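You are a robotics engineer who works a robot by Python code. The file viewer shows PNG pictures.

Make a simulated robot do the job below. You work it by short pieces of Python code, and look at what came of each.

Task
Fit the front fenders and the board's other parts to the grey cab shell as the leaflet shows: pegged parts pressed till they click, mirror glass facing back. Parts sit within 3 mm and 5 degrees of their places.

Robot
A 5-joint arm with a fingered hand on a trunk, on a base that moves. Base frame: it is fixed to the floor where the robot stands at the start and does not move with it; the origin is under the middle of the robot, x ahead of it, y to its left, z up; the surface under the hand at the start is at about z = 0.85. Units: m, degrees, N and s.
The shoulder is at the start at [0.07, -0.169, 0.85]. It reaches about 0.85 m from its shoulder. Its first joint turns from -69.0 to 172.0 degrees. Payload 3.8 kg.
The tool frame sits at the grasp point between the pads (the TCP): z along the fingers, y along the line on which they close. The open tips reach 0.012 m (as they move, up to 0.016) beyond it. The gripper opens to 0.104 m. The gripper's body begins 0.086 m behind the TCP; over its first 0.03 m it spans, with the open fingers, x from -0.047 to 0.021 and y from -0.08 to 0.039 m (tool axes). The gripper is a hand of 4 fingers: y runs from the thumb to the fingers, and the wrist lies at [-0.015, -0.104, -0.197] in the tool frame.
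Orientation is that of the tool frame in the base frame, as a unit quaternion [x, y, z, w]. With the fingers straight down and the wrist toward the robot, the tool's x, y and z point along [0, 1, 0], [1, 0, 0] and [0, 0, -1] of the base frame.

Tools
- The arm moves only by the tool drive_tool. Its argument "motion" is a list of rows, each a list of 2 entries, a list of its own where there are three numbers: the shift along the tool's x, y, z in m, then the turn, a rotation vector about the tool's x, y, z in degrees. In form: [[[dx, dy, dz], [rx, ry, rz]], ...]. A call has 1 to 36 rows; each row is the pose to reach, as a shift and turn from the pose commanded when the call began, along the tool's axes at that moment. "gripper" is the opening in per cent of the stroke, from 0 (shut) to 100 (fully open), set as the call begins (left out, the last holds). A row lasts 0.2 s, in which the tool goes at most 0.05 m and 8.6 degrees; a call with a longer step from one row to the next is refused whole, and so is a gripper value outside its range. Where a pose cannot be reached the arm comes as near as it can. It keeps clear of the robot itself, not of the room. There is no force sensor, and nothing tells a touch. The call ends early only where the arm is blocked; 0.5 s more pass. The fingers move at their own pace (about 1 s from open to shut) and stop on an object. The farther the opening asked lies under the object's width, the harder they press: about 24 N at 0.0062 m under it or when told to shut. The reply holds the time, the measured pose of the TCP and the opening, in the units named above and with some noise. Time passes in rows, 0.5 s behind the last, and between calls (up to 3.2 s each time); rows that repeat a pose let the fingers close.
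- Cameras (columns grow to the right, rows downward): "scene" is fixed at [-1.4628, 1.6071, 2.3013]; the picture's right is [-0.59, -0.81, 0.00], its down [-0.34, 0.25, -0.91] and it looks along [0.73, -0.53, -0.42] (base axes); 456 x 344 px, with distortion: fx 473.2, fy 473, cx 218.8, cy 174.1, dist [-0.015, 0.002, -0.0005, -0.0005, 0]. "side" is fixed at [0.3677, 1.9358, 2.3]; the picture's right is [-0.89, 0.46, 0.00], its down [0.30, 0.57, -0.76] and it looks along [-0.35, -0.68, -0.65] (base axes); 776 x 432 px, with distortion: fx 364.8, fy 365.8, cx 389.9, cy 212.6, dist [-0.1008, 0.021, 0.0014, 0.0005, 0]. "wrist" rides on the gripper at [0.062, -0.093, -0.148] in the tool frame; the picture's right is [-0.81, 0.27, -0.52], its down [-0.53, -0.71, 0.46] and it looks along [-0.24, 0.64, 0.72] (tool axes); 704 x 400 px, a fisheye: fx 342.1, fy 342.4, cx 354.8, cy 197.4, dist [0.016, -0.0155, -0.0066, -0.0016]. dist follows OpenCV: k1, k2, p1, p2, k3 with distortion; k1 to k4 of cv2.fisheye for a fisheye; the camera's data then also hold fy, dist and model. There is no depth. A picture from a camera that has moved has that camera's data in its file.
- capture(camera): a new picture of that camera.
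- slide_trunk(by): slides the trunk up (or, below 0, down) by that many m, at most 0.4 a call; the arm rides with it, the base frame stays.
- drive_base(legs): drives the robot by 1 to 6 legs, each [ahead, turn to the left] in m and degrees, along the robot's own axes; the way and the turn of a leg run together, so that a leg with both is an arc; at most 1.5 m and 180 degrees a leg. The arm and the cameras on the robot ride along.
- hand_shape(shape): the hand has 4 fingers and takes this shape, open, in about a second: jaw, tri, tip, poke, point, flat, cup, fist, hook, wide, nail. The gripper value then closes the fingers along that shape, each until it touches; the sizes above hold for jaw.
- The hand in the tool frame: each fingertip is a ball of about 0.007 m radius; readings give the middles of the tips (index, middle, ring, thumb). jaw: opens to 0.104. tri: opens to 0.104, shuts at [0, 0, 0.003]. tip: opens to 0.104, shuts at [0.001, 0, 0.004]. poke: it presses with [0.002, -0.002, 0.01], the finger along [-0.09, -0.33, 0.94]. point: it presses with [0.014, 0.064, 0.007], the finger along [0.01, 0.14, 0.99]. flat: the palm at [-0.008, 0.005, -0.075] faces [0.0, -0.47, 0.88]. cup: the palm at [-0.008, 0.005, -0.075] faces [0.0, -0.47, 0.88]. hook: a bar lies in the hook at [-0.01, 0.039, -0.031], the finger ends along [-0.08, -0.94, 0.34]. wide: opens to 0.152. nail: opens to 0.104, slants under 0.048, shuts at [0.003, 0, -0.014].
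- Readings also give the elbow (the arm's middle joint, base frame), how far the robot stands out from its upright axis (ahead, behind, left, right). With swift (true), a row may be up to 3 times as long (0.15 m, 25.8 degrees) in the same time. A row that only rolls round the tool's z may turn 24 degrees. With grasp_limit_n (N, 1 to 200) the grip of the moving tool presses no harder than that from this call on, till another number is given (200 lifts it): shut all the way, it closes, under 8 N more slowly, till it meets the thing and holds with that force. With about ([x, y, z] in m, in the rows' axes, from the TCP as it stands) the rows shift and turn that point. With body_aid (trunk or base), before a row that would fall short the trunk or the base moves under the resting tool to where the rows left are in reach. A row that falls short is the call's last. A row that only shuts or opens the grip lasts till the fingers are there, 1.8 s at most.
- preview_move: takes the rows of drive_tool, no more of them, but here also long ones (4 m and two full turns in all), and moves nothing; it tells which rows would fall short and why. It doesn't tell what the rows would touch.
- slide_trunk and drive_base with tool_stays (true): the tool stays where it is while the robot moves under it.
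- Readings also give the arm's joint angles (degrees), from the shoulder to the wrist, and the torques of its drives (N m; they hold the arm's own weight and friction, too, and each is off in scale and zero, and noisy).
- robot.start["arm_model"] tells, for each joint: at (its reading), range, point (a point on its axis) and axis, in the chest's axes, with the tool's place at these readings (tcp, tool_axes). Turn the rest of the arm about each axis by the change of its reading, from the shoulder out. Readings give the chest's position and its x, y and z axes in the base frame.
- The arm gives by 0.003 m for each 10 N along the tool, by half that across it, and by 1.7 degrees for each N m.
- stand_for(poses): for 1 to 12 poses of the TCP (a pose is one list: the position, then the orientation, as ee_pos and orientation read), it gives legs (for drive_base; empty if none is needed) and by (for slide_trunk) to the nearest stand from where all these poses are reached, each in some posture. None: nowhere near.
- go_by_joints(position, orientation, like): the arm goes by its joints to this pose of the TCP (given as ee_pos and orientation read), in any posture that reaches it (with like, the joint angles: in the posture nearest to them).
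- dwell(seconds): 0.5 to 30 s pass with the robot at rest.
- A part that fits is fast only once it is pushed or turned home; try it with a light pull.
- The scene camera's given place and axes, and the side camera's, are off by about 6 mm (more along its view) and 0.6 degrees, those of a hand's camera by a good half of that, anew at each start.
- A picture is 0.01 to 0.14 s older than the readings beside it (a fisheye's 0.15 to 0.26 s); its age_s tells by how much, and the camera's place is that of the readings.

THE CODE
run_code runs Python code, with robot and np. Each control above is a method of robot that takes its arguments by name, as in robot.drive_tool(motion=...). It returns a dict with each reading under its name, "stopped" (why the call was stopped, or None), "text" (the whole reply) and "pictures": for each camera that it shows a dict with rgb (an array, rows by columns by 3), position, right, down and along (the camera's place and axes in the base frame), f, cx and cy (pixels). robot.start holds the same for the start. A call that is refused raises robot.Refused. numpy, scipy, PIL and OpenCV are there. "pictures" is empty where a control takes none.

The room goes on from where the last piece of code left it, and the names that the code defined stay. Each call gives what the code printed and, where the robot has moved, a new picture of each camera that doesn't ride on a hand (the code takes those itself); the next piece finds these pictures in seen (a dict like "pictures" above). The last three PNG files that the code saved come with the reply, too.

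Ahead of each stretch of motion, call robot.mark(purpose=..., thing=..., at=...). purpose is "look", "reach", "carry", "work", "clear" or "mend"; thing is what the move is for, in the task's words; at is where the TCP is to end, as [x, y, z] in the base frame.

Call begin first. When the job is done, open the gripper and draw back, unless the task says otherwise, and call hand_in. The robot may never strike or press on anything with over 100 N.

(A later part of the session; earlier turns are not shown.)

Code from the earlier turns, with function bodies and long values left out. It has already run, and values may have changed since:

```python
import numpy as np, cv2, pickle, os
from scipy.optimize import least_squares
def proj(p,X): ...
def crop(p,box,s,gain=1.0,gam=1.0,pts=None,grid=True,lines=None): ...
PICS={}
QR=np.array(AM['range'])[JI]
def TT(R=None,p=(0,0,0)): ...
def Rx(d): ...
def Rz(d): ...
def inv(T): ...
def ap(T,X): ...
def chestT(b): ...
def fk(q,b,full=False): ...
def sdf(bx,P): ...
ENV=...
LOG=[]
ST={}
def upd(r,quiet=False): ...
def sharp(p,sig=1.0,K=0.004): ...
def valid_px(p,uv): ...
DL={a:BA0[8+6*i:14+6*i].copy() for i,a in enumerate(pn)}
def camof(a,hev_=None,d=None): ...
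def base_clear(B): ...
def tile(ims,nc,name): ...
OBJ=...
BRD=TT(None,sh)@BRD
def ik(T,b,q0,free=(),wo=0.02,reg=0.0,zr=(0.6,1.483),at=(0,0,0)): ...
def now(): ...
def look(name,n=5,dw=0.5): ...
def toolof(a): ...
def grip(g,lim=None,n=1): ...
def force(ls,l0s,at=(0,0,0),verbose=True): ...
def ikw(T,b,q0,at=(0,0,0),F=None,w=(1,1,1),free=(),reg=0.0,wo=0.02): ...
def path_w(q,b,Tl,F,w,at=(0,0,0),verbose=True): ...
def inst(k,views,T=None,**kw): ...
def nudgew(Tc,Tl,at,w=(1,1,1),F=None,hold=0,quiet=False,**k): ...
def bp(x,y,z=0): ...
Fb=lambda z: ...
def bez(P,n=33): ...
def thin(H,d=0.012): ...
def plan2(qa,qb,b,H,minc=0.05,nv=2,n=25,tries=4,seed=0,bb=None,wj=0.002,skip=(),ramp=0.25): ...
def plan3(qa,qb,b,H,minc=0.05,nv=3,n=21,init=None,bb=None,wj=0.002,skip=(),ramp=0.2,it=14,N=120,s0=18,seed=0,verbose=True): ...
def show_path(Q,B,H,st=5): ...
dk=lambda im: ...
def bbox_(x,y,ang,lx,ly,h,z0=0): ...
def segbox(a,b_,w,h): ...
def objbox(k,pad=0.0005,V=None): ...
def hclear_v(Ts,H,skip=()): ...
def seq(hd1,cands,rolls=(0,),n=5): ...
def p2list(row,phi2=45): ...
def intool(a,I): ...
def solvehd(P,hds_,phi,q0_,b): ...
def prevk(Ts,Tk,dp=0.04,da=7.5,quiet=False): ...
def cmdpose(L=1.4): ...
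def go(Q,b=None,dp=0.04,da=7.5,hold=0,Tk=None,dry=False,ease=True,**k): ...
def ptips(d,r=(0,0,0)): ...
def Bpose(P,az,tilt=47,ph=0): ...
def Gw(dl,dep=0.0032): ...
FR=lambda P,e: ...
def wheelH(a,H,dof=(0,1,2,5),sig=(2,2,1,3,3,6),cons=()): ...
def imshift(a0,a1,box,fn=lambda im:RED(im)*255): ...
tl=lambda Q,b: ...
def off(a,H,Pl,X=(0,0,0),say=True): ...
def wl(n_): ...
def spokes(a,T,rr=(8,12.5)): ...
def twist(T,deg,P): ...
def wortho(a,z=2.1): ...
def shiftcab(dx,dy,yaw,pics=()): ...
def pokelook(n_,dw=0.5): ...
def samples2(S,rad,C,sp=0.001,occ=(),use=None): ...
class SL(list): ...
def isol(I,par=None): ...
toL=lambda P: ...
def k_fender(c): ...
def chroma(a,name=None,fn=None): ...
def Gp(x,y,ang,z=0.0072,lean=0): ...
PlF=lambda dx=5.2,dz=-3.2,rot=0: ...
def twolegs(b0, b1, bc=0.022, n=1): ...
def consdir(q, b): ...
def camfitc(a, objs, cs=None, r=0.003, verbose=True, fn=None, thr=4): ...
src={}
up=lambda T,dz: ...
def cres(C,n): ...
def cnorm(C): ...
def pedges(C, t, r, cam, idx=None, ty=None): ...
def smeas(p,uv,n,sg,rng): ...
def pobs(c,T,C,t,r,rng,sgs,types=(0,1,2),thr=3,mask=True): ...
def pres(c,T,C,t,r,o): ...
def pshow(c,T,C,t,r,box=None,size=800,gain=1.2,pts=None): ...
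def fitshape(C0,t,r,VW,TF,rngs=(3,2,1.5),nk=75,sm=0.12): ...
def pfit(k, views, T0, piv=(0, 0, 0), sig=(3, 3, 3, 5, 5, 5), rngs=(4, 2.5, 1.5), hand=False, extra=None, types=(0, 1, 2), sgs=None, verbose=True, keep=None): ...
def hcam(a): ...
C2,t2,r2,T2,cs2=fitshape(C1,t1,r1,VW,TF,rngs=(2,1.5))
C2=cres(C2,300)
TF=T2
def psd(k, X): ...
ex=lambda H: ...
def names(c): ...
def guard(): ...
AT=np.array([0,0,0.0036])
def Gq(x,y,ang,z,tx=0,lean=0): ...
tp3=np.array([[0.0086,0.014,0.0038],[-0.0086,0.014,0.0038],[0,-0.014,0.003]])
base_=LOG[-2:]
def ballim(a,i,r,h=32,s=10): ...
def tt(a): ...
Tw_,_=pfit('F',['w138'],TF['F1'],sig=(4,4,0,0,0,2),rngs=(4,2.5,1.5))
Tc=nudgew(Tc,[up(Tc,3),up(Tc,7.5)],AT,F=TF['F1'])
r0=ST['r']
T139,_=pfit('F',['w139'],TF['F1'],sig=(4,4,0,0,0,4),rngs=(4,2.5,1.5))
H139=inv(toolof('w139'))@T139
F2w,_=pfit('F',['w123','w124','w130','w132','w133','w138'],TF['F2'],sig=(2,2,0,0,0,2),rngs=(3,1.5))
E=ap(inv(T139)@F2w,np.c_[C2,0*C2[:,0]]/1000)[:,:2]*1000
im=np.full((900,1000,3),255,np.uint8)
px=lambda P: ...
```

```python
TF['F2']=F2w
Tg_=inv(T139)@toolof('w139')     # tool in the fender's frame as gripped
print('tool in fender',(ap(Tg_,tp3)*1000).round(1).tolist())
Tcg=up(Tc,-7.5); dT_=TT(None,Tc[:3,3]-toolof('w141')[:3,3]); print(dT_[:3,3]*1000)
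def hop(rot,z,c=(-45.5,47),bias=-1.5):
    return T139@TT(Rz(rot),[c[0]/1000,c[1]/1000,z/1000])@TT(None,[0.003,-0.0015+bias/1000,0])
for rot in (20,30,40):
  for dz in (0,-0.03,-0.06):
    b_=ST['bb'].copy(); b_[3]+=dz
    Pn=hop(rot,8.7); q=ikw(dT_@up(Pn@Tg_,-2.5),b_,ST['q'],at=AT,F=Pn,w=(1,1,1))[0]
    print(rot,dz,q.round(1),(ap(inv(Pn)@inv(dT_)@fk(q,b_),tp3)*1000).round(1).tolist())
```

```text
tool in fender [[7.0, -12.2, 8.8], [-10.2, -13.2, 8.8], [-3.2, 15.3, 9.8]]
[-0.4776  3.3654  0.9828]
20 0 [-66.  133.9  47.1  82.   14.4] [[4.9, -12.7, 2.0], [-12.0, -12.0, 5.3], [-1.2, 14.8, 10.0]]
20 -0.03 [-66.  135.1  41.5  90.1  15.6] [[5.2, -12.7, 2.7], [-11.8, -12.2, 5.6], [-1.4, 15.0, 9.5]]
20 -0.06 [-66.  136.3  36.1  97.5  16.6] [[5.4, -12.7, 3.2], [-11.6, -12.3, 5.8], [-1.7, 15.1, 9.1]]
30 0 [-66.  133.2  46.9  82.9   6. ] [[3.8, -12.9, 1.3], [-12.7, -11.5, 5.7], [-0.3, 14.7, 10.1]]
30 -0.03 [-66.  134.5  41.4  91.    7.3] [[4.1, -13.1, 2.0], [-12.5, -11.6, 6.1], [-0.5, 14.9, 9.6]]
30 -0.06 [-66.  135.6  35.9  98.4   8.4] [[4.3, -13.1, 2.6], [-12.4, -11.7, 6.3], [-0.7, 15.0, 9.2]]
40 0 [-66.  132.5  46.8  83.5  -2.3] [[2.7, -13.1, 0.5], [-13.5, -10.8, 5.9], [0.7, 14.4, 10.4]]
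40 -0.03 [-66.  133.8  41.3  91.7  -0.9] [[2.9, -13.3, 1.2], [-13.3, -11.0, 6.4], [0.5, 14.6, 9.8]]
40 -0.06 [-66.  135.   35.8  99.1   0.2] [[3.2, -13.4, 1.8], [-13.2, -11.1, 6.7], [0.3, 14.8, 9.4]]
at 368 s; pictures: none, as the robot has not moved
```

```python
QR_=QR.copy()
for c in ((-59,38),):
 for rot in (-20,-10,0,10):
  for lim in (-66,-68.5):
    QR[0,0]=lim
    b_=ST['bb'].copy()
    Pn=hop(rot,8.7,c,0); q=ikw(dT_@up(Pn@Tg_,-2.5),b_,ST['q'],at=AT,F=Pn,w=(1,1,1))[0]
    print(rot,lim,q.round(1),(ap(inv(Pn)@inv(dT_)@fk(q,b_),tp3)*1000).round(1).tolist())
QR[:]=QR_
# by the base alone
b0_=ST['b'].copy(); P0=ap(toolof('w139'),AT); P1=ap(T139,np.array([-0.059,0.038,0.009]))
def basemove(b,legs):
    b=np.array(b,float)
    for s,a in legs:
        h=np.radians(b[2]); ar=np.radians(a); ch=s if abs(ar)<1e-9 else 2*s/ar*np.sin(ar/2); b[0]+=ch*np.cos(h+ar/2); b[1]+=ch*np.sin(h+ar/2); b[2]+=a
    return b
s_=least_squares(lambda x:(ap(chestT(basemove(b0_,[[x[0],x[1]]]))@inv(chestT(b0_)),P0)-P1)[:2]*1000,[0.03,2.]); print(s_.x,base_clear(np.array([basemove(b0_,[s_.x])])),base_clear(np.array([b0_])))
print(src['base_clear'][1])
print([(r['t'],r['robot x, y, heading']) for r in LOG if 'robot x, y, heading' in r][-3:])
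```

```text
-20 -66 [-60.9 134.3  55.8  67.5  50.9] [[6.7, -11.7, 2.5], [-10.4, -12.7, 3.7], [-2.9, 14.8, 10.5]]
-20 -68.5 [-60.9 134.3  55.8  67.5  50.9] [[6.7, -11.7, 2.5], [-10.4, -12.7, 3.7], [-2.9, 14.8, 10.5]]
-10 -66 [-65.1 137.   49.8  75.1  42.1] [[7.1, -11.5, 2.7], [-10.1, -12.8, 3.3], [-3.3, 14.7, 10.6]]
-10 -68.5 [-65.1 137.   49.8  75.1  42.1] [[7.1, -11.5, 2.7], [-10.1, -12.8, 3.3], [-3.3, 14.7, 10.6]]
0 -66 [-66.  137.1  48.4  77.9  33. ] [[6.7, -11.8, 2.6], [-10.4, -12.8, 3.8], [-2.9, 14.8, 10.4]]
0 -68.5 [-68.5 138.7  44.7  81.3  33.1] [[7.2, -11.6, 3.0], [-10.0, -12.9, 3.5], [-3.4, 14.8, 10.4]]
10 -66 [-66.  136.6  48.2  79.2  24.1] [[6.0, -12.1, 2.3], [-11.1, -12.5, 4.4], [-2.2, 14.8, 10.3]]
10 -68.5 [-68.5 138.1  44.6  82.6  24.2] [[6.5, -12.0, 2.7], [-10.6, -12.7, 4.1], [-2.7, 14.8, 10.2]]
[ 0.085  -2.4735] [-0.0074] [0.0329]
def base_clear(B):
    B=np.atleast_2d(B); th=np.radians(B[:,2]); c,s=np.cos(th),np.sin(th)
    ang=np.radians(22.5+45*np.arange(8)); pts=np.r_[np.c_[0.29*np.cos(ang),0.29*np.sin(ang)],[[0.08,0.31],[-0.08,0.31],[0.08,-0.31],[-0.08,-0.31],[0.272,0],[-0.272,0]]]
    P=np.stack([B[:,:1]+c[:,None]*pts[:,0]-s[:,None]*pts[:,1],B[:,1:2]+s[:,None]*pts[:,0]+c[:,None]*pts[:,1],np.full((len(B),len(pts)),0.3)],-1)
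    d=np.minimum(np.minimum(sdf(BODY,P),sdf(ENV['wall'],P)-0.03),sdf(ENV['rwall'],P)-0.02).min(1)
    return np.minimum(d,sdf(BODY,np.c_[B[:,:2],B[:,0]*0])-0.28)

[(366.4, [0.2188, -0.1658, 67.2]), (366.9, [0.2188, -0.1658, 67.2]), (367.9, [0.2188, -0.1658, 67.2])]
at 368 s; pictures: none, as the robot has not moved
```

```python
def lineprof(a,A,Bv,dirv,s,n=40):
    c=camof(a); P=np.linspace(A,Bv,n); X=P[:,None]+s[None,:,None]*np.array(dirv)[None,None]; uv=proj(c,X.reshape(-1,3)).reshape(n,len(s),2).astype(np.float32)
    ok=valid_px(c,uv[:,len(s)//2]); im=cv2.remap(c['rgb'].astype(np.float32),uv[...,0],uv[...,1],cv2.INTER_CUBIC); return im[ok].mean(0),ok.sum()
s=np.arange(-12,14.01,0.25); ims=[]; 
rows_=[]
for a,A,Bv,dv in [('w141',(120,0),(220,0),(0,1)),('w138',(120,0),(220,0),(0,1)),('w132',(120,0),(220,0),(0,1)),('w123',(120,0),(220,0),(0,1)),('w10',(120,0),(220,0),(0,1)),('w141',(0,60),(0,130),(1,0)),('w132',(0,60),(0,130),(1,0)),('w123',(0,60),(0,130),(1,0)),('w10',(0,10),(0,80),(1,0)),('w84',(0,200),(0,400),(1,0))]:
    pr,n=lineprof(a,ap(BRD,np.r_[A,0]/1000),ap(BRD,np.r_[Bv,0]/1000),BRD[:3,:3]@np.r_[dv,0]/1000,s)
    cb=ap(inv(BRD),camof(a)['position'])*1000; mid=np.r_[(np.array(A)+Bv)/2,0]; sl=((cb-mid)[:2]@np.array(dv))/cb[2]
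    im=cv2.resize(np.clip(pr*1.3,0,255).astype(np.uint8)[None],(len(s)*12,80),interpolation=cv2.INTER_LINEAR); L_=pr.mean(1); cv2.polylines(im,[np.c_[np.arange(len(s))*12+6,78-(L_-L_.min())/(np.ptp(L_)+1)*60].astype(np.int32)],False,(0,0,255),1)
    cv2.putText(im,'%s %s slope %.2f'%(a,dv,sl),(5,16),0,0.55,(255,0,0),2)
    for v in range(-12,14,2): cv2.putText(im,str(v),(int((v+12)*48)+2,76),0,0.4,(0,0,0),1); cv2.line(im,(int((v+12)*48)+6,55),(int((v+12)*48)+6,65),(0,0,0),1)
    ims.append(im)
tile(ims,1,'a.png')
```

```text
at 368 s; pictures: a.png
```

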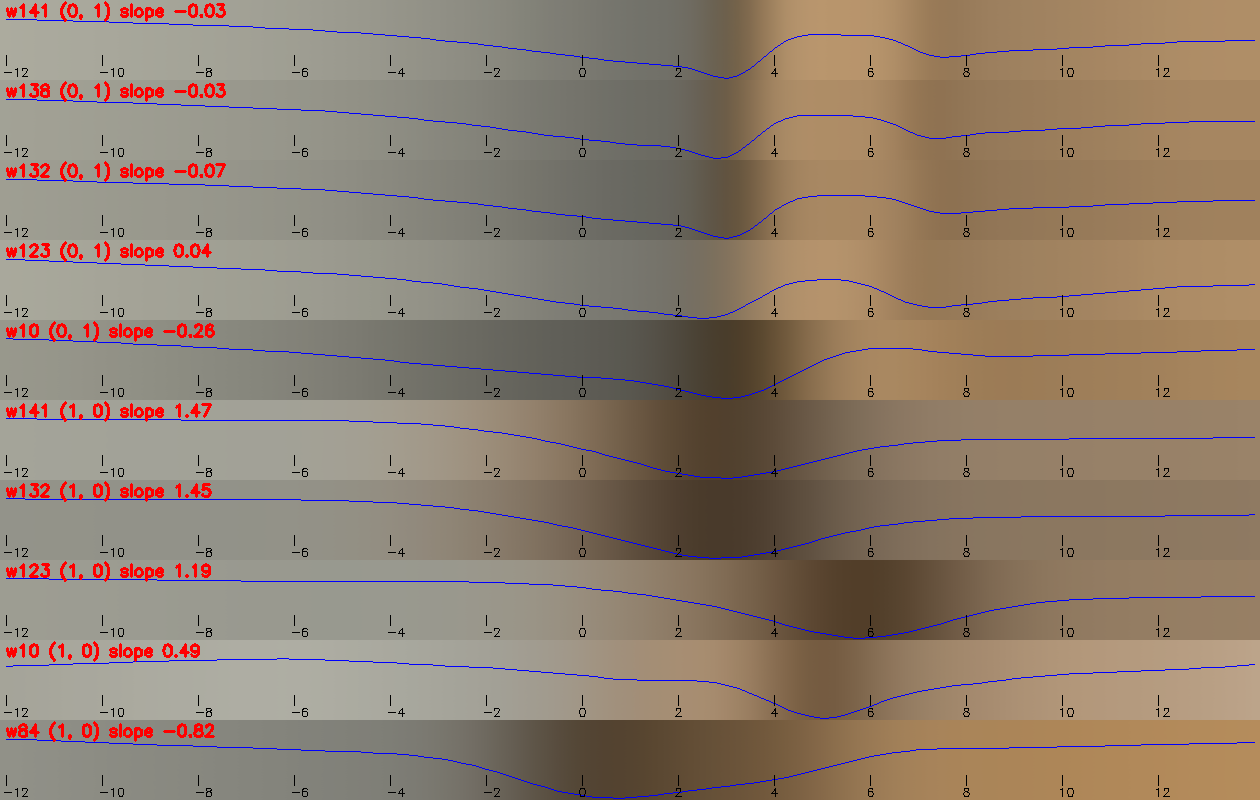

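```python
def edgepos(pr,s,lo,hi,sign,ch=None):
    v=pr.mean(1) if ch is None else pr@np.array(ch); g=np.gradient(v,s)*sign; k=(s>=lo)&(s<=hi); j=np.where(k)[0][g[k].argmax()]; a,b_,c=g[j-1],g[j],g[j+1]; return s[j]+0.25*0.5*(a-c)/(a-2*b_+c-1e-9)
for a in ('w141','w138','w132','w123'):
    o=[]
    for x in (100,130,160,190,220):
        pr,n=lineprof(a,bp(x-12,0,0) if False else ap(BRD,np.array([x-12,0,3])/1000),ap(BRD,np.array([x+12,0,3])/1000),BRD[:3,1]/1000,s,n=25)
        o.append((round(edgepos(pr,s,0,6,1,(1,0,-1)),1),round(edgepos(pr,s,5,10,-1),1)))
    print(a,[(float(u),float(v)) for u,v in o])
ims=[]
for a,A,Bv,dv in [('w141',(0,20),(0,35),(1,0)),('w141',(0,75),(0,90),(1,0)),('w126',(0,75),(0,90),(1,0)),('w123',(0,75),(0,90),(1,0)),('w79',(420,90),(420,105),(1,0)),('w80',(420,90),(420,105),(1,0)),('w78',(420,90),(420,105),(1,0))]:
    s2=np.arange(-14,12.01,0.25)*(1 if A[0]<100 else 2)
    pr,n=lineprof(a,ap(BRD,np.r_[A,0]/1000),ap(BRD,np.r_[Bv,0]/1000),BRD[:3,:3]@np.r_[dv,0]/1000,s2)
    cb=ap(inv(BRD),camof(a)['position'])*1000; mid=np.r_[(np.array(A)+Bv)/2,0]; sl=((cb-mid)[:2]@np.array(dv))/cb[2]
    if n==0: continue
    im=cv2.resize(np.clip(pr*1.3,0,255).astype(np.uint8)[None],(len(s2)*12,100),interpolation=cv2.INTER_LINEAR); L_=pr.mean(1); cv2.polylines(im,[np.c_[np.arange(len(s2))*12+6,98-(L_-L_.min())/(np.ptp(L_)+1)*80].astype(np.int32)],False,(0,0,255),1)
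    cv2.putText(im,'%s %s slope %.2f'%(a,dv,sl),(5,16),0,0.55,(255,0,0),2)
    for j in range(0,len(s2),8): cv2.putText(im,'%g'%s2[j],(j*12+2,96),0,0.4,(0,0,0),1); cv2.line(im,(j*12+6,75),(j*12+6,85),(0,0,0),1)
    ims.append(im)
tile(ims,1,'a.png')
```

```text
w141 [(3.0, 6.5), (3.1, 6.7), (3.0, 6.4), (3.1, 6.6), (3.0, 6.6)]
w138 [(2.9, 6.4), (3.0, 6.5), (2.9, 6.3), (3.0, 6.4), (2.9, 6.5)]
w132 [(3.0, 6.4), (3.0, 6.6), (2.9, 6.4), (3.0, 6.6), (2.9, 6.6)]
w123 [(3.4, 6.6), (3.3, 6.6), (3.2, 6.3), (3.1, 6.4), (3.1, 6.4)]
at 368 s; pictures: a.png
```

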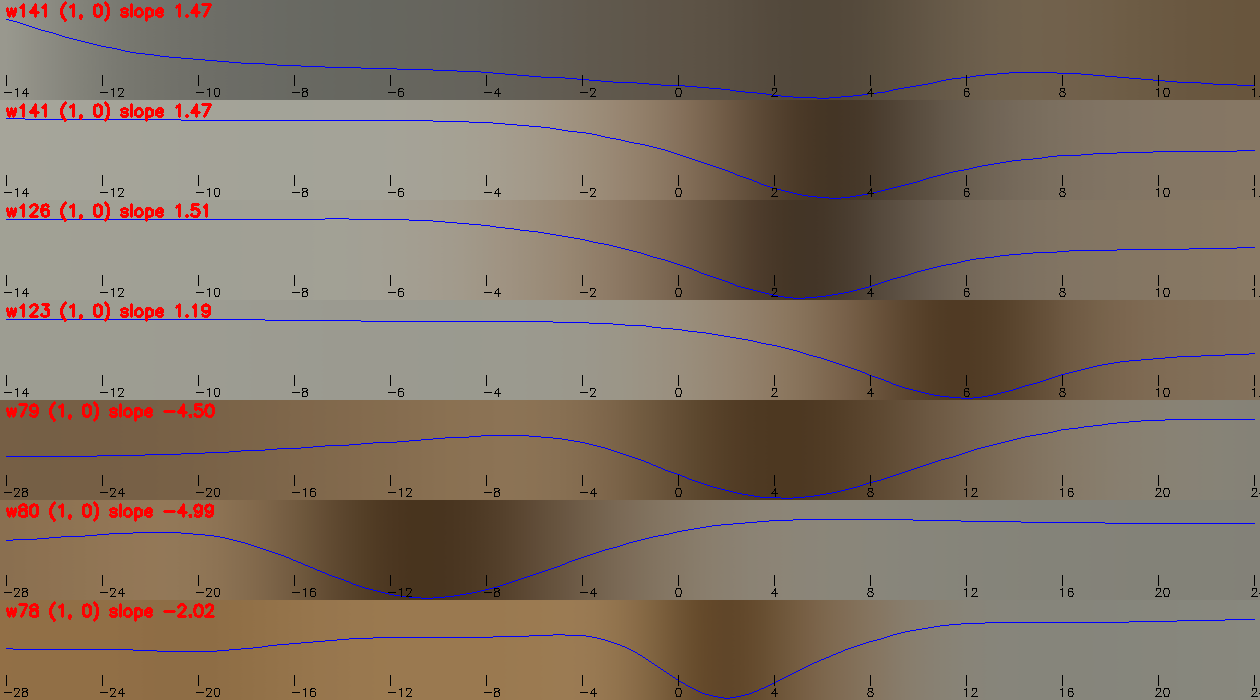

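```python
Gc=np.array([-0.003,0.0015,0])
def onlip(xb,rot,z,yb=4.75):
    Pw=ap(BRD,np.array([xb,yb,z])/1000); R=T139[:3,:3]@Rz(rot); return TT(R,Pw-R@Gc)
print('bar vs lip',np.degrees(np.arctan2(*(BRD[:3,:3].T@T139[:3,0])[[1,0]])), (ap(inv(BRD)@T139,Gc)*1000).round(0))
for rot in (-25,-35,-45,-55):
    for xb in (150,165,180,195,210):
        Pn=onlip(xb,rot,2.3); q=ikw(dT_@up(Pn@Tg_,-2.5),ST['bb'],ST['q'],at=AT,F=Pn,w=(1,1,1))[0]
        t_=ap(inv(Pn)@inv(dT_)@fk(q,ST['bb']),tp3)*1000
        print(rot,xb,q.round(0),t_[:,2].round(1),'yaw %.1f'%np.degrees(np.arctan2(*(t_[0]-t_[1])[[1,0]])))
print({k:((ap(inv(BRD)@inv(ENV[k][0]),np.zeros(3))*1000).round(0).tolist(),(ENV[k][1]*1000).round(0).tolist()) for k in ('p_m1','p_m2','c_plate','p_grille')})
```

```text
bar vs lip -112.0274136543151 [168.  82.   0.]
-25 150 [-59. 116.  55.  90.  47.] [9.6 8.  4.8] yaw 5.3
-25 165 [-59. 117.  53.  89.  47.] [8.7 7.6 5.5] yaw 4.6
-25 180 [-60. 118.  51.  87.  46.] [7.8 7.1 6.2] yaw 4.1
-25 195 [-61. 119.  49.  86.  46.] [6.9 6.6 6.9] yaw 3.6
-25 210 [-61. 120.  47.  84.  45.] [6.  6.1 7.6] yaw 3.2
-35 150 [-55. 113.  57.  87.  55.] [10.   7.8  4.7] yaw 6.9
-35 165 [-56. 114.  55.  85.  55.] [9.2 7.4 5.3] yaw 5.9
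-35 180 [-56. 115.  53.  83.  54.] [8.3 7.1 6. ] yaw 5.0
-35 195 [-57. 116.  52.  82.  54.] [7.4 6.7 6.6] yaw 4.1
-35 210 [-58. 117.  50.  80.  53.] [6.4 6.3 7.3] yaw 3.4
-45 150 [-53. 111.  58.  84.  63.] [10.5  7.4  4.6] yaw 9.0
-45 165 [-53. 112.  57.  82.  62.] [9.7 7.2 5.2] yaw 7.6
-45 180 [-54. 112.  55.  80.  62.] [8.8 6.9 5.7] yaw 6.3
-45 195 [-54. 113.  54.  78.  62.] [8.  6.7 6.3] yaw 5.2
-45 210 [-55. 114.  53.  76.  61.] [7.1 6.5 6.9] yaw 4.1
-55 150 [-51. 109.  59.  81.  70.] [11.1  6.9  4.6] yaw 11.5
-55 165 [-51. 109.  58.  80.  70.] [10.3  6.8  5.1] yaw 9.8
-55 180 [-51. 110.  56.  78.  70.] [9.5 6.7 5.6] yaw 8.3
-55 195 [-52. 111.  55.  75.  70.] [8.6 6.6 6. ] yaw 6.8
-55 210 [-52. 112.  54.  73.  69.] [7.8 6.5 6.5] yaw 5.5
{'p_m1': ([58.0, 20.0, 24.0], [15.0, 11.0, 24.0]), 'p_m2': ([238.0, 18.0, 24.0], [15.0, 11.0, 24.0]), 'c_plate': ([-11.0, -224.0, -3.0], [95.0, 95.0, 4.0]), 'p_grille': ([45.0, 59.0, 4.0], [32.0, 14.0, 5.0])}
at 368 s; pictures: none, as the robot has not moved
```

```python
robot.mark(purpose='mend',thing='front fender (right)',at=[float(x) for x in Tcg[:3,3]])
Tc=nudgew(Tc,[up(Tc,-5),up(Tc,-8.3),up(Tc,-8.3)],AT,F=TF['F1'],gripper=0,grasp_limit_n=2)
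look('w142'); force(LOG[-2:],base_,AT)
camfitc('w142',['panel','roof','grille','hl2'],verbose=False); print(((ap(toolof('w142'),tp3)[:,2]-0.8566)*1000).round(1),ST['r']['gripper_width'],PICS['w142']['tips'][[0,1,3]]*1000)
T142,_=pfit('F',['w142'],T139,sig=(4,4,0,0,0,4),rngs=(4,2.5,1.5))
pfit('F',['w142'],T142,sig=(4,4,0,5,0,4),rngs=(2.5,1.5),piv=(0,0.008,0)); pfit('F',['w138'],TF['F1'],sig=(4,4,0,5,0,4),rngs=(2.5,1.5),piv=(0,0.008,0))
tile([crop(sharp(camof(a)),(250,100,400,300),4.4,1.3,0.85) for a in ('w139','w141','w142')],3,'a.png')
```

```text
end q [-65.3 132.1  53.6  85.8  31.7] mm 0.00 deg [0.66 0.07 0.09]
nudge t 368.9 None w 0.0107 tq [10.68  5.48 -0.53 -0.44 -0.13] []
t 369.4 hand pushes (cab axes) [  1.8  -0.  -10.2] res [ 0.71 -0.86  0.46 -0.01 -0.06]
[ 9.1  9.  10.3] 0.01 [[  8.8  10.9   3.8]
 [ -9.2  10.2   3.1]
 [  0.1 -15.3   3.1]]
 pfit F ['w142'] n 181 med 0.23 score 139 d [-0.46  0.99 -0.55] sd [0.16 0.09 0.2 ]
 pfit F ['w142'] n 179 med 0.20 score 140 d [-0.11 -0.06 -0.5   0.23] sd [0.19 0.09 0.28 0.23]
 pfit F ['w138'] n 197 med 0.17 score 164 d [-0.1  -0.03 -0.44  0.18] sd [0.17 0.07 0.26 0.2 ]
at 369 s; pictures: scene, side, a.png
```

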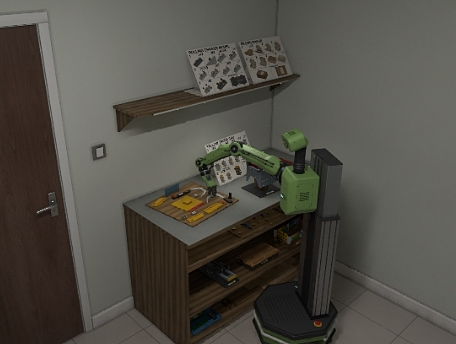

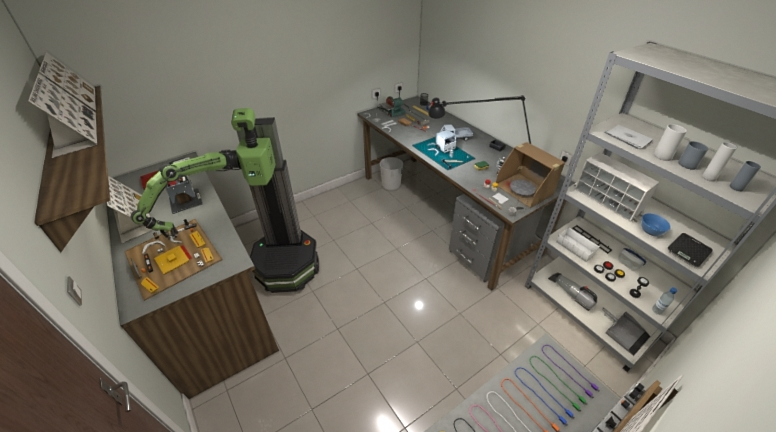

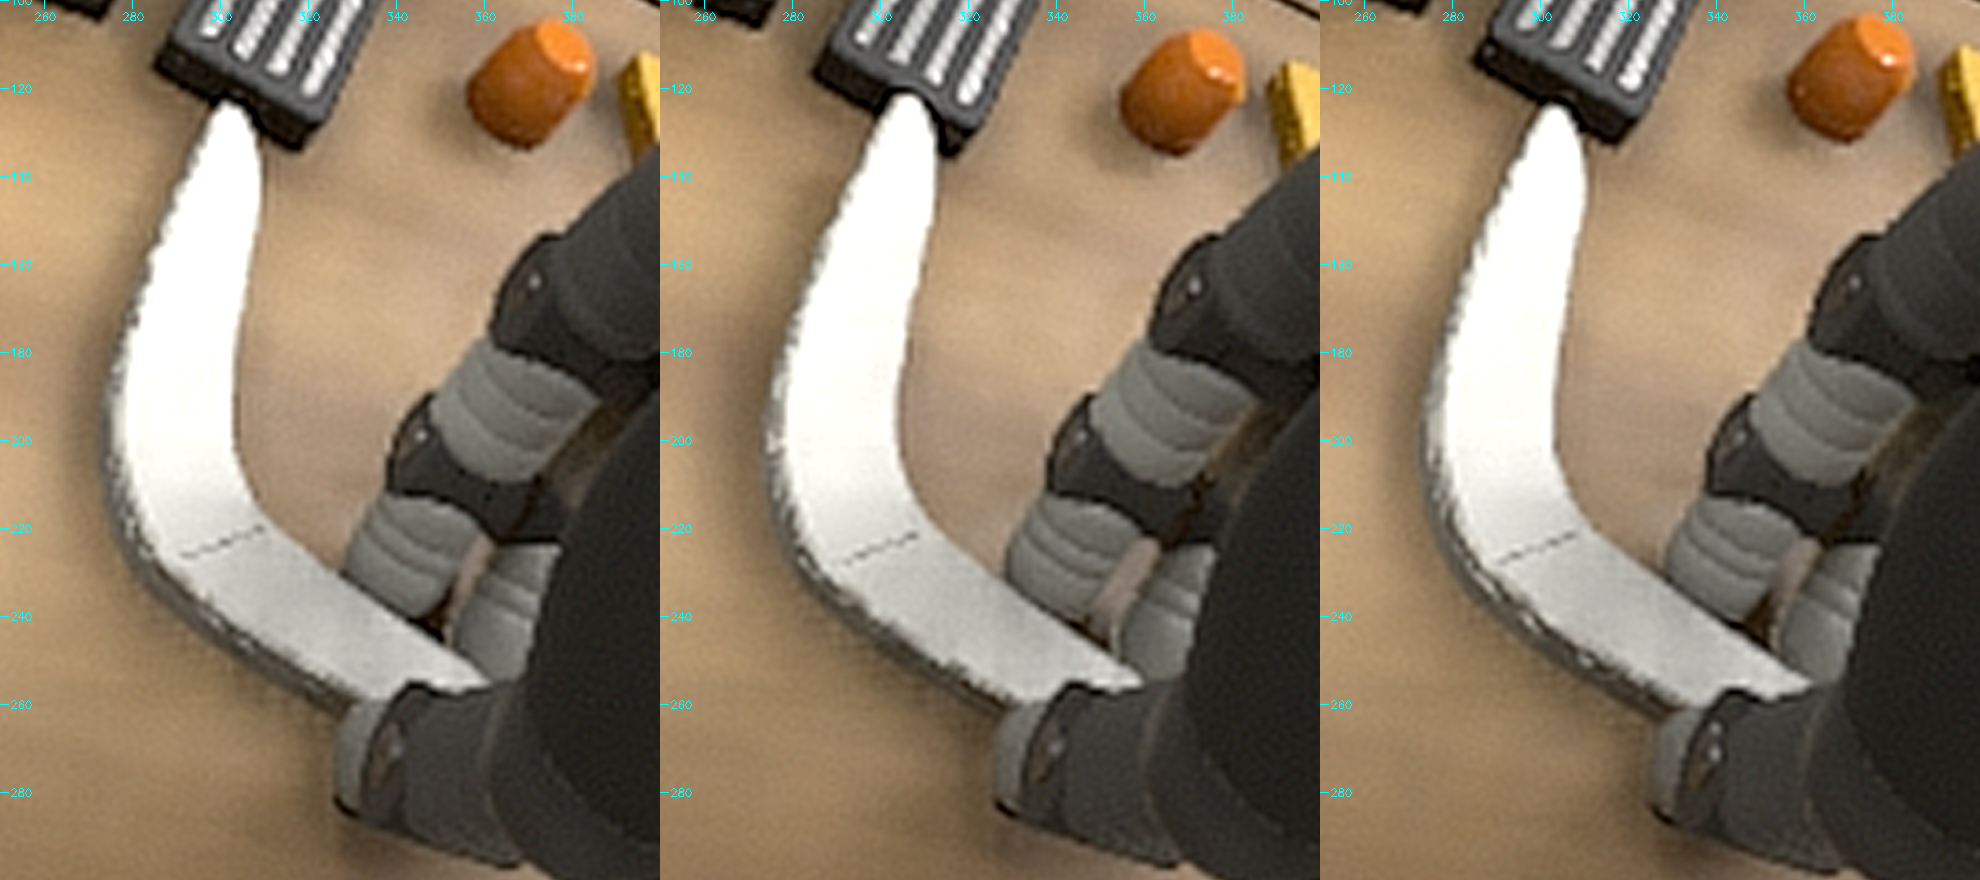

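```python
T139=T142; Tg_=inv(T142)@toolof('w142'); dT_=TT(None,np.r_[(Tc[:3,3]-toolof('w142')[:3,3])[:2]*0.5+np.array([-0.0004,0.0031])*0.5,-0.0003]); print(dT_[:3,3]*1000,(ap(Tg_,tp3)*1000).round(1).tolist())
g0=ap(inv(BRD)@T142,Gc)*1000; g1=np.array([183,6.75])
def hp(u,z): 
    g=g0[:2]+(g1-g0[:2])*u; return onlip(g[0],-32*u,z,g[1])
seq=[(0.03,6),(0.2,12),(0.43,13),(0.66,13),(0.88,12),(1,7),(1,2),(1,-1.5)]
Tl=[dT_@hp(u,z)@Tg_ for u,z in seq]
q0=ik(Tc,ST['bb'],ST['q'],at=AT)[0]; Qs=path_w(q0,ST['bb'],Tl,BRD,(1,1,1),at=AT)
Cf=np.c_[C2,0*C2[:,0]]/1000
for q in Qs[1:]:
    Tp=inv(dT_)@fk(q,ST['bb'])@inv(Tg_); V=ap(Tp,Cf); Vb=ap(inv(BRD),V)*1000
    print(q.round(0),'low %.1f'%Vb[:,2].min(),{k:round(float(sdf(ENV[k],V).min()*1000)) for k in ('p_m1','p_m2','p_grille')},((ap(inv(BRD)@inv(dT_)@fk(q,ST['bb']),tp3))*1000).round(1)[:,1:].tolist())
```

```text
[-0.3377  2.8925 -0.3   ] [[7.2, -12.4, 9.1], [-9.9, -13.5, 9.0], [-3.2, 15.0, 10.2]]
end q [-57.7 116.2  52.9  83.4  51.8] mm 0.01 deg [1.73 5.3  1.  ]
[-64. 132.  53.  88.  33.] low 5.8 {'p_m1': 22, 'p_m2': 62, 'p_grille': 9} [[75.9, 15.4], [92.1, 15.3], [74.5, 16.0]]
[-62. 129.  53.  88.  37.] low 11.6 {'p_m1': 18, 'p_m2': 56, 'p_grille': 12} [[64.8, 21.7], [80.3, 21.5], [60.6, 21.7]]
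[-60. 125.  53.  87.  42.] low 12.3 {'p_m1': 15, 'p_m2': 45, 'p_grille': 16} [[49.6, 23.0], [64.1, 22.6], [41.8, 22.5]]
[-59. 121.  53.  87.  46.] low 11.8 {'p_m1': 16, 'p_m2': 32, 'p_grille': 20} [[34.4, 23.4], [47.7, 22.8], [23.2, 22.2]]
[-58. 118.  52.  86.  50.] low 10.2 {'p_m1': 20, 'p_m2': 20, 'p_grille': 26} [[19.8, 22.8], [31.7, 21.8], [5.6, 21.0]]
[-57. 116.  52.  85.  52.] low 4.9 {'p_m1': 22, 'p_m2': 15, 'p_grille': 28} [[11.8, 17.9], [22.9, 16.8], [-4.0, 15.9]]
[-57. 116.  53.  84.  52.] low 0.1 {'p_m1': 22, 'p_m2': 15, 'p_grille': 27} [[11.8, 12.8], [22.9, 11.8], [-4.0, 11.0]]
[-58. 116.  53.  83.  52.] low -3.3 {'p_m1': 22, 'p_m2': 15, 'p_grille': 27} [[11.8, 9.2], [22.9, 8.2], [-4.0, 7.6]]
at 369 s; pictures: none, as the robot has not moved
```

```python
for rot,xb in ((-32,183),(-27,188),(-22,190)):
    Pn=onlip(xb,rot,2.3,7); Gt=Pn@Gq(-3,1.7,183,5.5,tx=1)
    q,b_,d,a=ik(dT_@Gt,ST['bb'],[-58,116,53,83,52],free=[3],at=AT); print(rot,xb,q.round(1),b_.round(3),round(d,2),round(a,2),(ap(inv(Pn)@inv(dT_)@fk(q,b_),tp3)[:,2]*1000).round(1), round(float(sdf(ENV['p_m2'],ap(Pn,Cf)).min()*1000)))
```

```text
-32 183 [-60.7 115.3  59.3  69.7  48.9] [ 0.218 -0.167 67.492  1.185] 0.0 0.0 [5.1 5.1 6.3] 14
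-27 188 [-61.7 117.3  55.8  75.   45.8] [ 0.218 -0.167 67.492  1.171] 0.0 0.0 [5.1 5.1 6.3] 11
-22 190 [-63.2 119.   53.1  79.   42.2] [ 0.218 -0.167 67.492  1.162] 0.0 0.0 [5.1 5.1 6.3] 11
at 369 s; pictures: none, as the robot has not moved
```

```python
g1=np.array([188,7.0])
def hp(u,z): 
    g=g0[:2]+(g1-g0[:2])*u; return onlip(g[0],-27*u,z,g[1])
seq=[(0.03,6),(0.25,11),(0.55,12),(0.85,11),(1,7),(1,2),(1,0)]
Tl=[dT_@hp(u,z)@Tg_ for u,z in seq]
robot.mark(purpose='mend',thing='front fender (right)',at=[float(x) for x in Tl[-1][:3,3]])
Tc=nudgew(Tc,Tl,AT,F=BRD)
look('w143'); force(LOG[-2:],base_,AT); print(ST['r']['gripper_width'],PICS['w143']['tips'][[0,1,3]]*1000)
tile([crop(sharp(camof('w143')),(100,0,600,400),2,1.2,0.85),pshow(hcam('w143'),inv(Tg_),C2,t2,r2,size=800,box=(230,100,430,300))],2,'a.png')
```

```text
end q [-59.6 117.9  51.   85.1  47.7] mm 0.00 deg [1.19 3.73 0.52]
nudge t 370.9 None w 0.0094 tq [ 8.8   8.21 -1.21  0.37 -0.03] []
t 371.4 hand pushes (cab axes) [-1.   1.1 -7.8] res [-2.19  1.99 -0.99  0.11  0.01]
0.0091 [[  9.9  12.    4.1]
 [ -9.1  10.2   4.1]
 [  0.1 -14.1   2.6]]
at 371 s; pictures: scene, side, a.png
```

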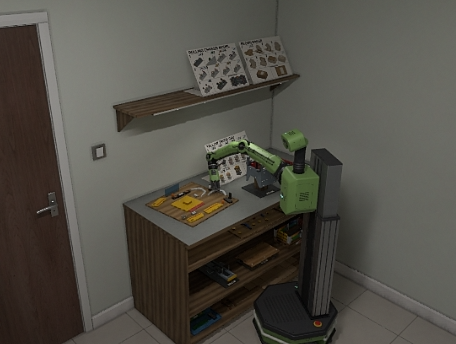

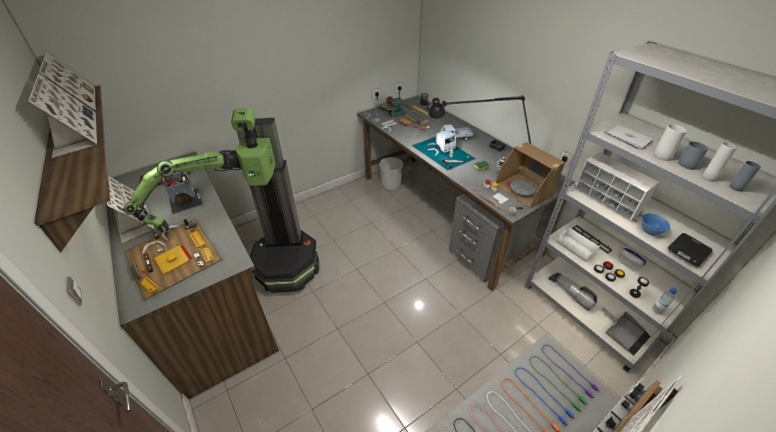

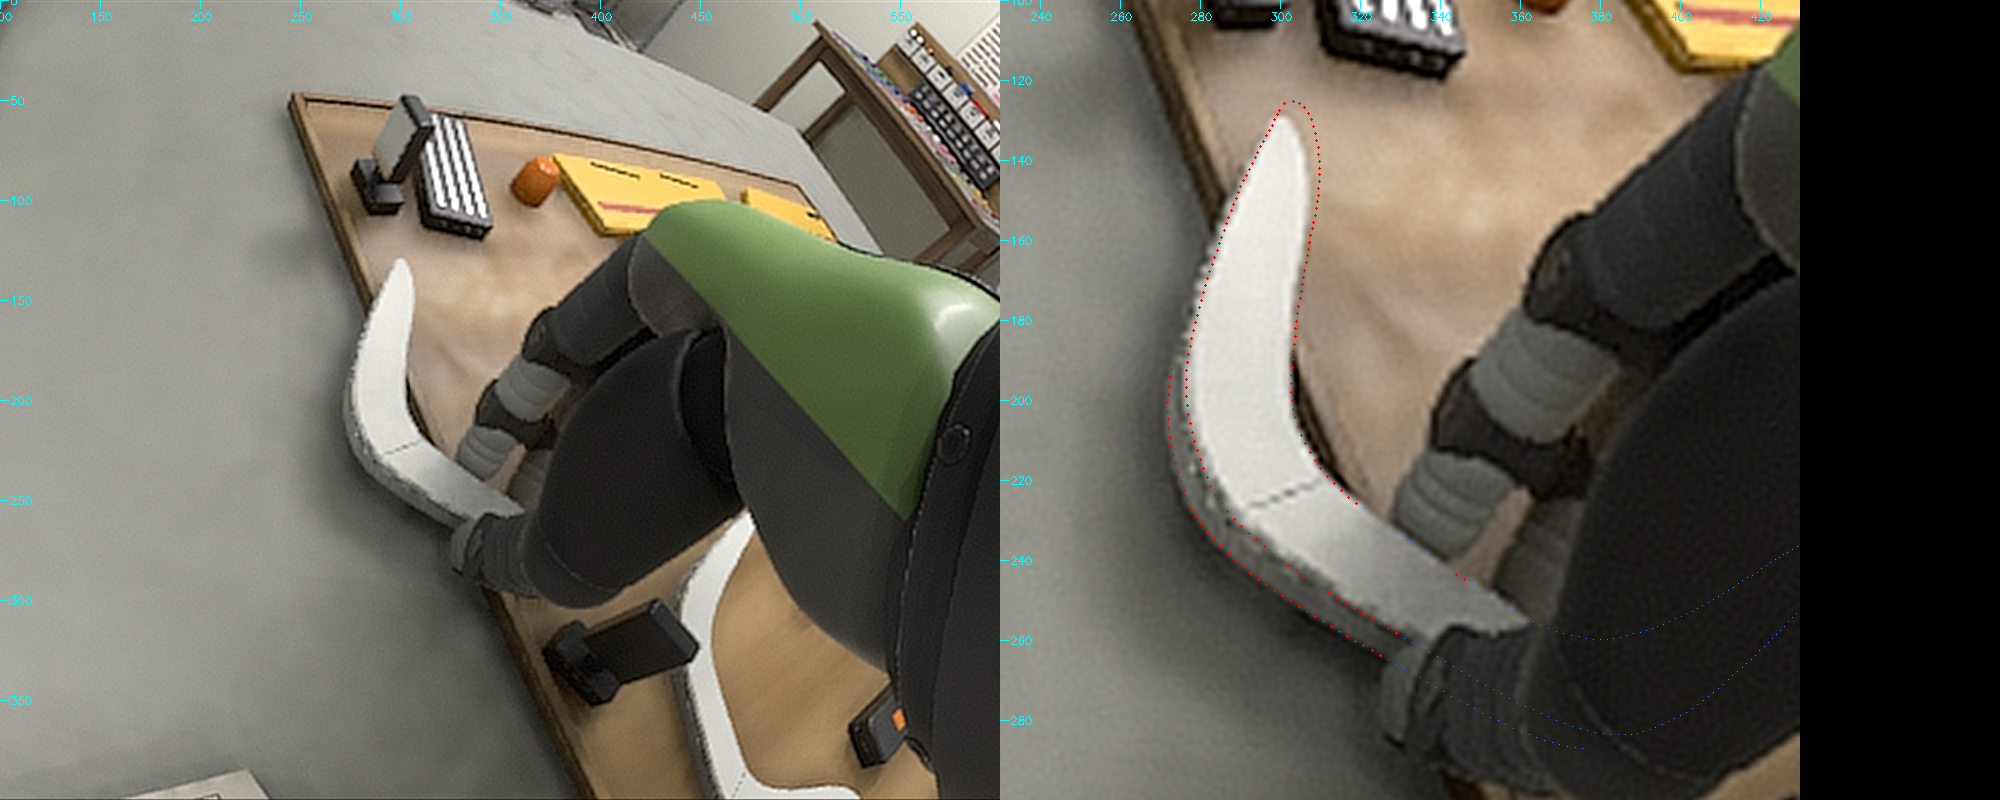

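```python
DL['w143']=DL['w142'].copy()
camfitc('w143',['panel','grille','hl2','doorR'])
T_=toolof('w143'); print('tips board',(ap(inv(BRD)@T_,tp3)*1000).round(1).tolist(),'read',(ap(inv(BRD)@now(),tp3)[:,2]*1000).round(1),'cmd',(ap(inv(BRD)@Tc,tp3)[:,2]*1000).round(1))
Ha,_=pfit('F',['w142'],inv(Tg_),hand=True,sig=(3,3,3,5,5,4),rngs=(2.5,1.5),piv=(0,0,0.007))
Hb,_=pfit('F',['w143'],Ha,hand=True,sig=(3,3,3,6,6,4),rngs=(6,4,2.5,1.5),piv=(0,0,0.007))
for H_ in (Ha,Hb): print((ap(inv(H_),tp3)*1000).round(1).tolist())
# resting on the lip: pivot about the lip's line
Pn=onlip(188,-27,2.3,7); L0=ap(BRD,np.array([0.188,0.0065,0.0023]))
for ang in (0,1.5):
    Pr=TT(None,L0)@TT(BRD[:3,:3]@Rx(-ang)@BRD[:3,:3].T,[0,0,0])@TT(None,-L0)@Pn
    Pr,sc=pfit('F',['w143'],Pr,sig=(4,4,0,0,0,4),rngs=(6,4,2.5,1.5)); print(ang,(ap(inv(Pr)@T_,tp3)*1000).round(1).tolist())
pfit('F',['w143'],Pr,sig=(4,4,0,3,3,4),rngs=(2.5,1.5))
tile([pshow(hcam('w143'),Hb,C2,t2,r2,size=900,box=(250,110,420,300)),crop(sharp(camof('w143')),(290,200,380,300),9,1.6,0.85)],2,'a.png')
```

```text
panel  w143c:308/0.28
  grille  w143c:210/0.37
  hl2  
  doorR  w143c:137/0.25
  cam w143c [-1.1  1.   0.8 -1.6  1.4  0.5]
tips board [[170.9, 10.8, 10.5], [183.1, 22.9, 9.9], [196.7, -3.0, 9.7]] read [12.1 11.5 11.3] cmd [9.9 9.3 9.1]
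 pfit F ['w142'] n 184 med 0.19 score 146 d [-0.19 -1.17 -2.32 -0.69 -1.61  0.5 ] sd [0.2  0.68 1.1  0.6  0.66 0.28]
 pfit F ['w143'] n 138 med 0.30 score 100 d [ 1.18  3.14  5.44  7.87  0.86 -1.64] sd [0.31 1.12 1.6  0.87 0.69 0.41]
[[7.5, -11.3, 11.1], [-9.7, -12.3, 11.5], [-2.7, 16.1, 12.8]]
[[6.7, -14.3, 7.7], [-10.5, -15.7, 8.0], [-4.3, 12.8, 5.6]]
 pfit F ['w143'] n 137 med 0.36 score 92 d [-0.07 -0.01  1.12] sd [0.17 0.12 0.21]
0 [[7.3, -12.6, 8.2], [-9.8, -13.6, 7.6], [-2.8, 14.8, 7.4]]
 pfit F ['w143'] n 139 med 0.32 score 98 d [0.37 0.46 0.71] sd [0.16 0.11 0.21]
1.5 [[7.1, -12.9, 8.3], [-10.0, -14.0, 8.0], [-3.2, 14.5, 7.1]]
 pfit F ['w143'] n 138 med 0.31 score 99 d [ 0.72  0.83  1.92 -1.53 -0.79] sd [0.29 0.33 0.57 0.7  0.3 ]
at 371 s; pictures: a.png
```

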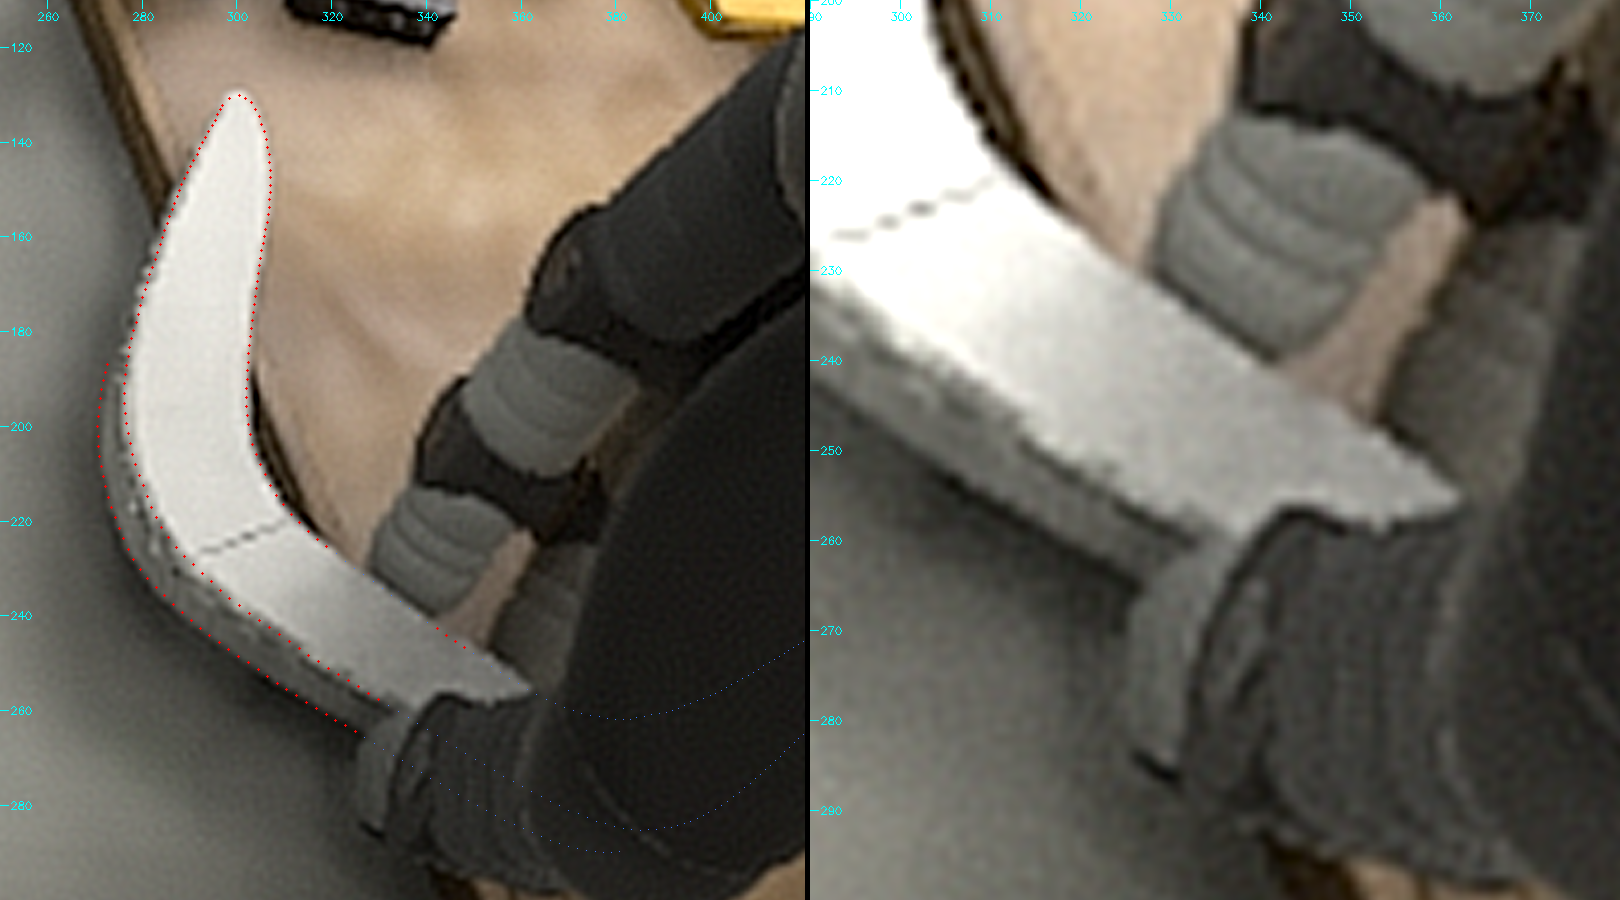

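```python
Prest=Pr.copy(); T143=toolof('w143'); Tc143=Tc.copy()
robot.mark(purpose='mend',thing='front fender (right)',at=[float(x) for x in Tc[:3,3]])
upd(robot.slide_trunk(by=0.04)); ST['bb']=ST['b'].copy()
look('w144',dw=0.5)
print(ST['r']['gripper_width'],PICS['w144']['tips'][[0,1,3]]*1000)
Hc,_=pfit('F',['w144'],Hb,hand=True,sig=(3,3,3,6,6,4),rngs=(6,4,2.5,1.5),piv=(0,0,0.007)); print((ap(inv(Hc),tp3)*1000).round(1).tolist())
tile([crop(sharp(camof(a)),(250,100,400,300),4.4,1.3,0.85) for a in ('w143','w144')]+[pshow(hcam('w144'),Hc,C2,t2,r2,size=880,box=(250,100,400,300))],3,'a.png')
```

```text
t 372.5 stop None tcp [0.8616, -0.0009, 0.9085] q [-59.5 118.1  51.   85.1  47.9] b [ 0.2189 -0.167  67.4868  1.1709] w 0.0091 tq [10.91  9.19 -1.76  0.77  0.11]
0.0091 [[  9.9  12.    4.1]
 [ -9.2  11.2   3.9]
 [  0.1 -14.1   2.6]]
 pfit F ['w144'] n 176 med 0.34 score 124 d [-1.02 -6.79 -9.21 -7.9  -4.13  3.52] sd [0.23 1.12 1.37 0.91 0.9  0.44]
[[7.8, -9.2, 15.2], [-9.3, -9.7, 16.6], [-1.4, 18.5, 17.6]]
at 373 s; pictures: scene, side, a.png
```

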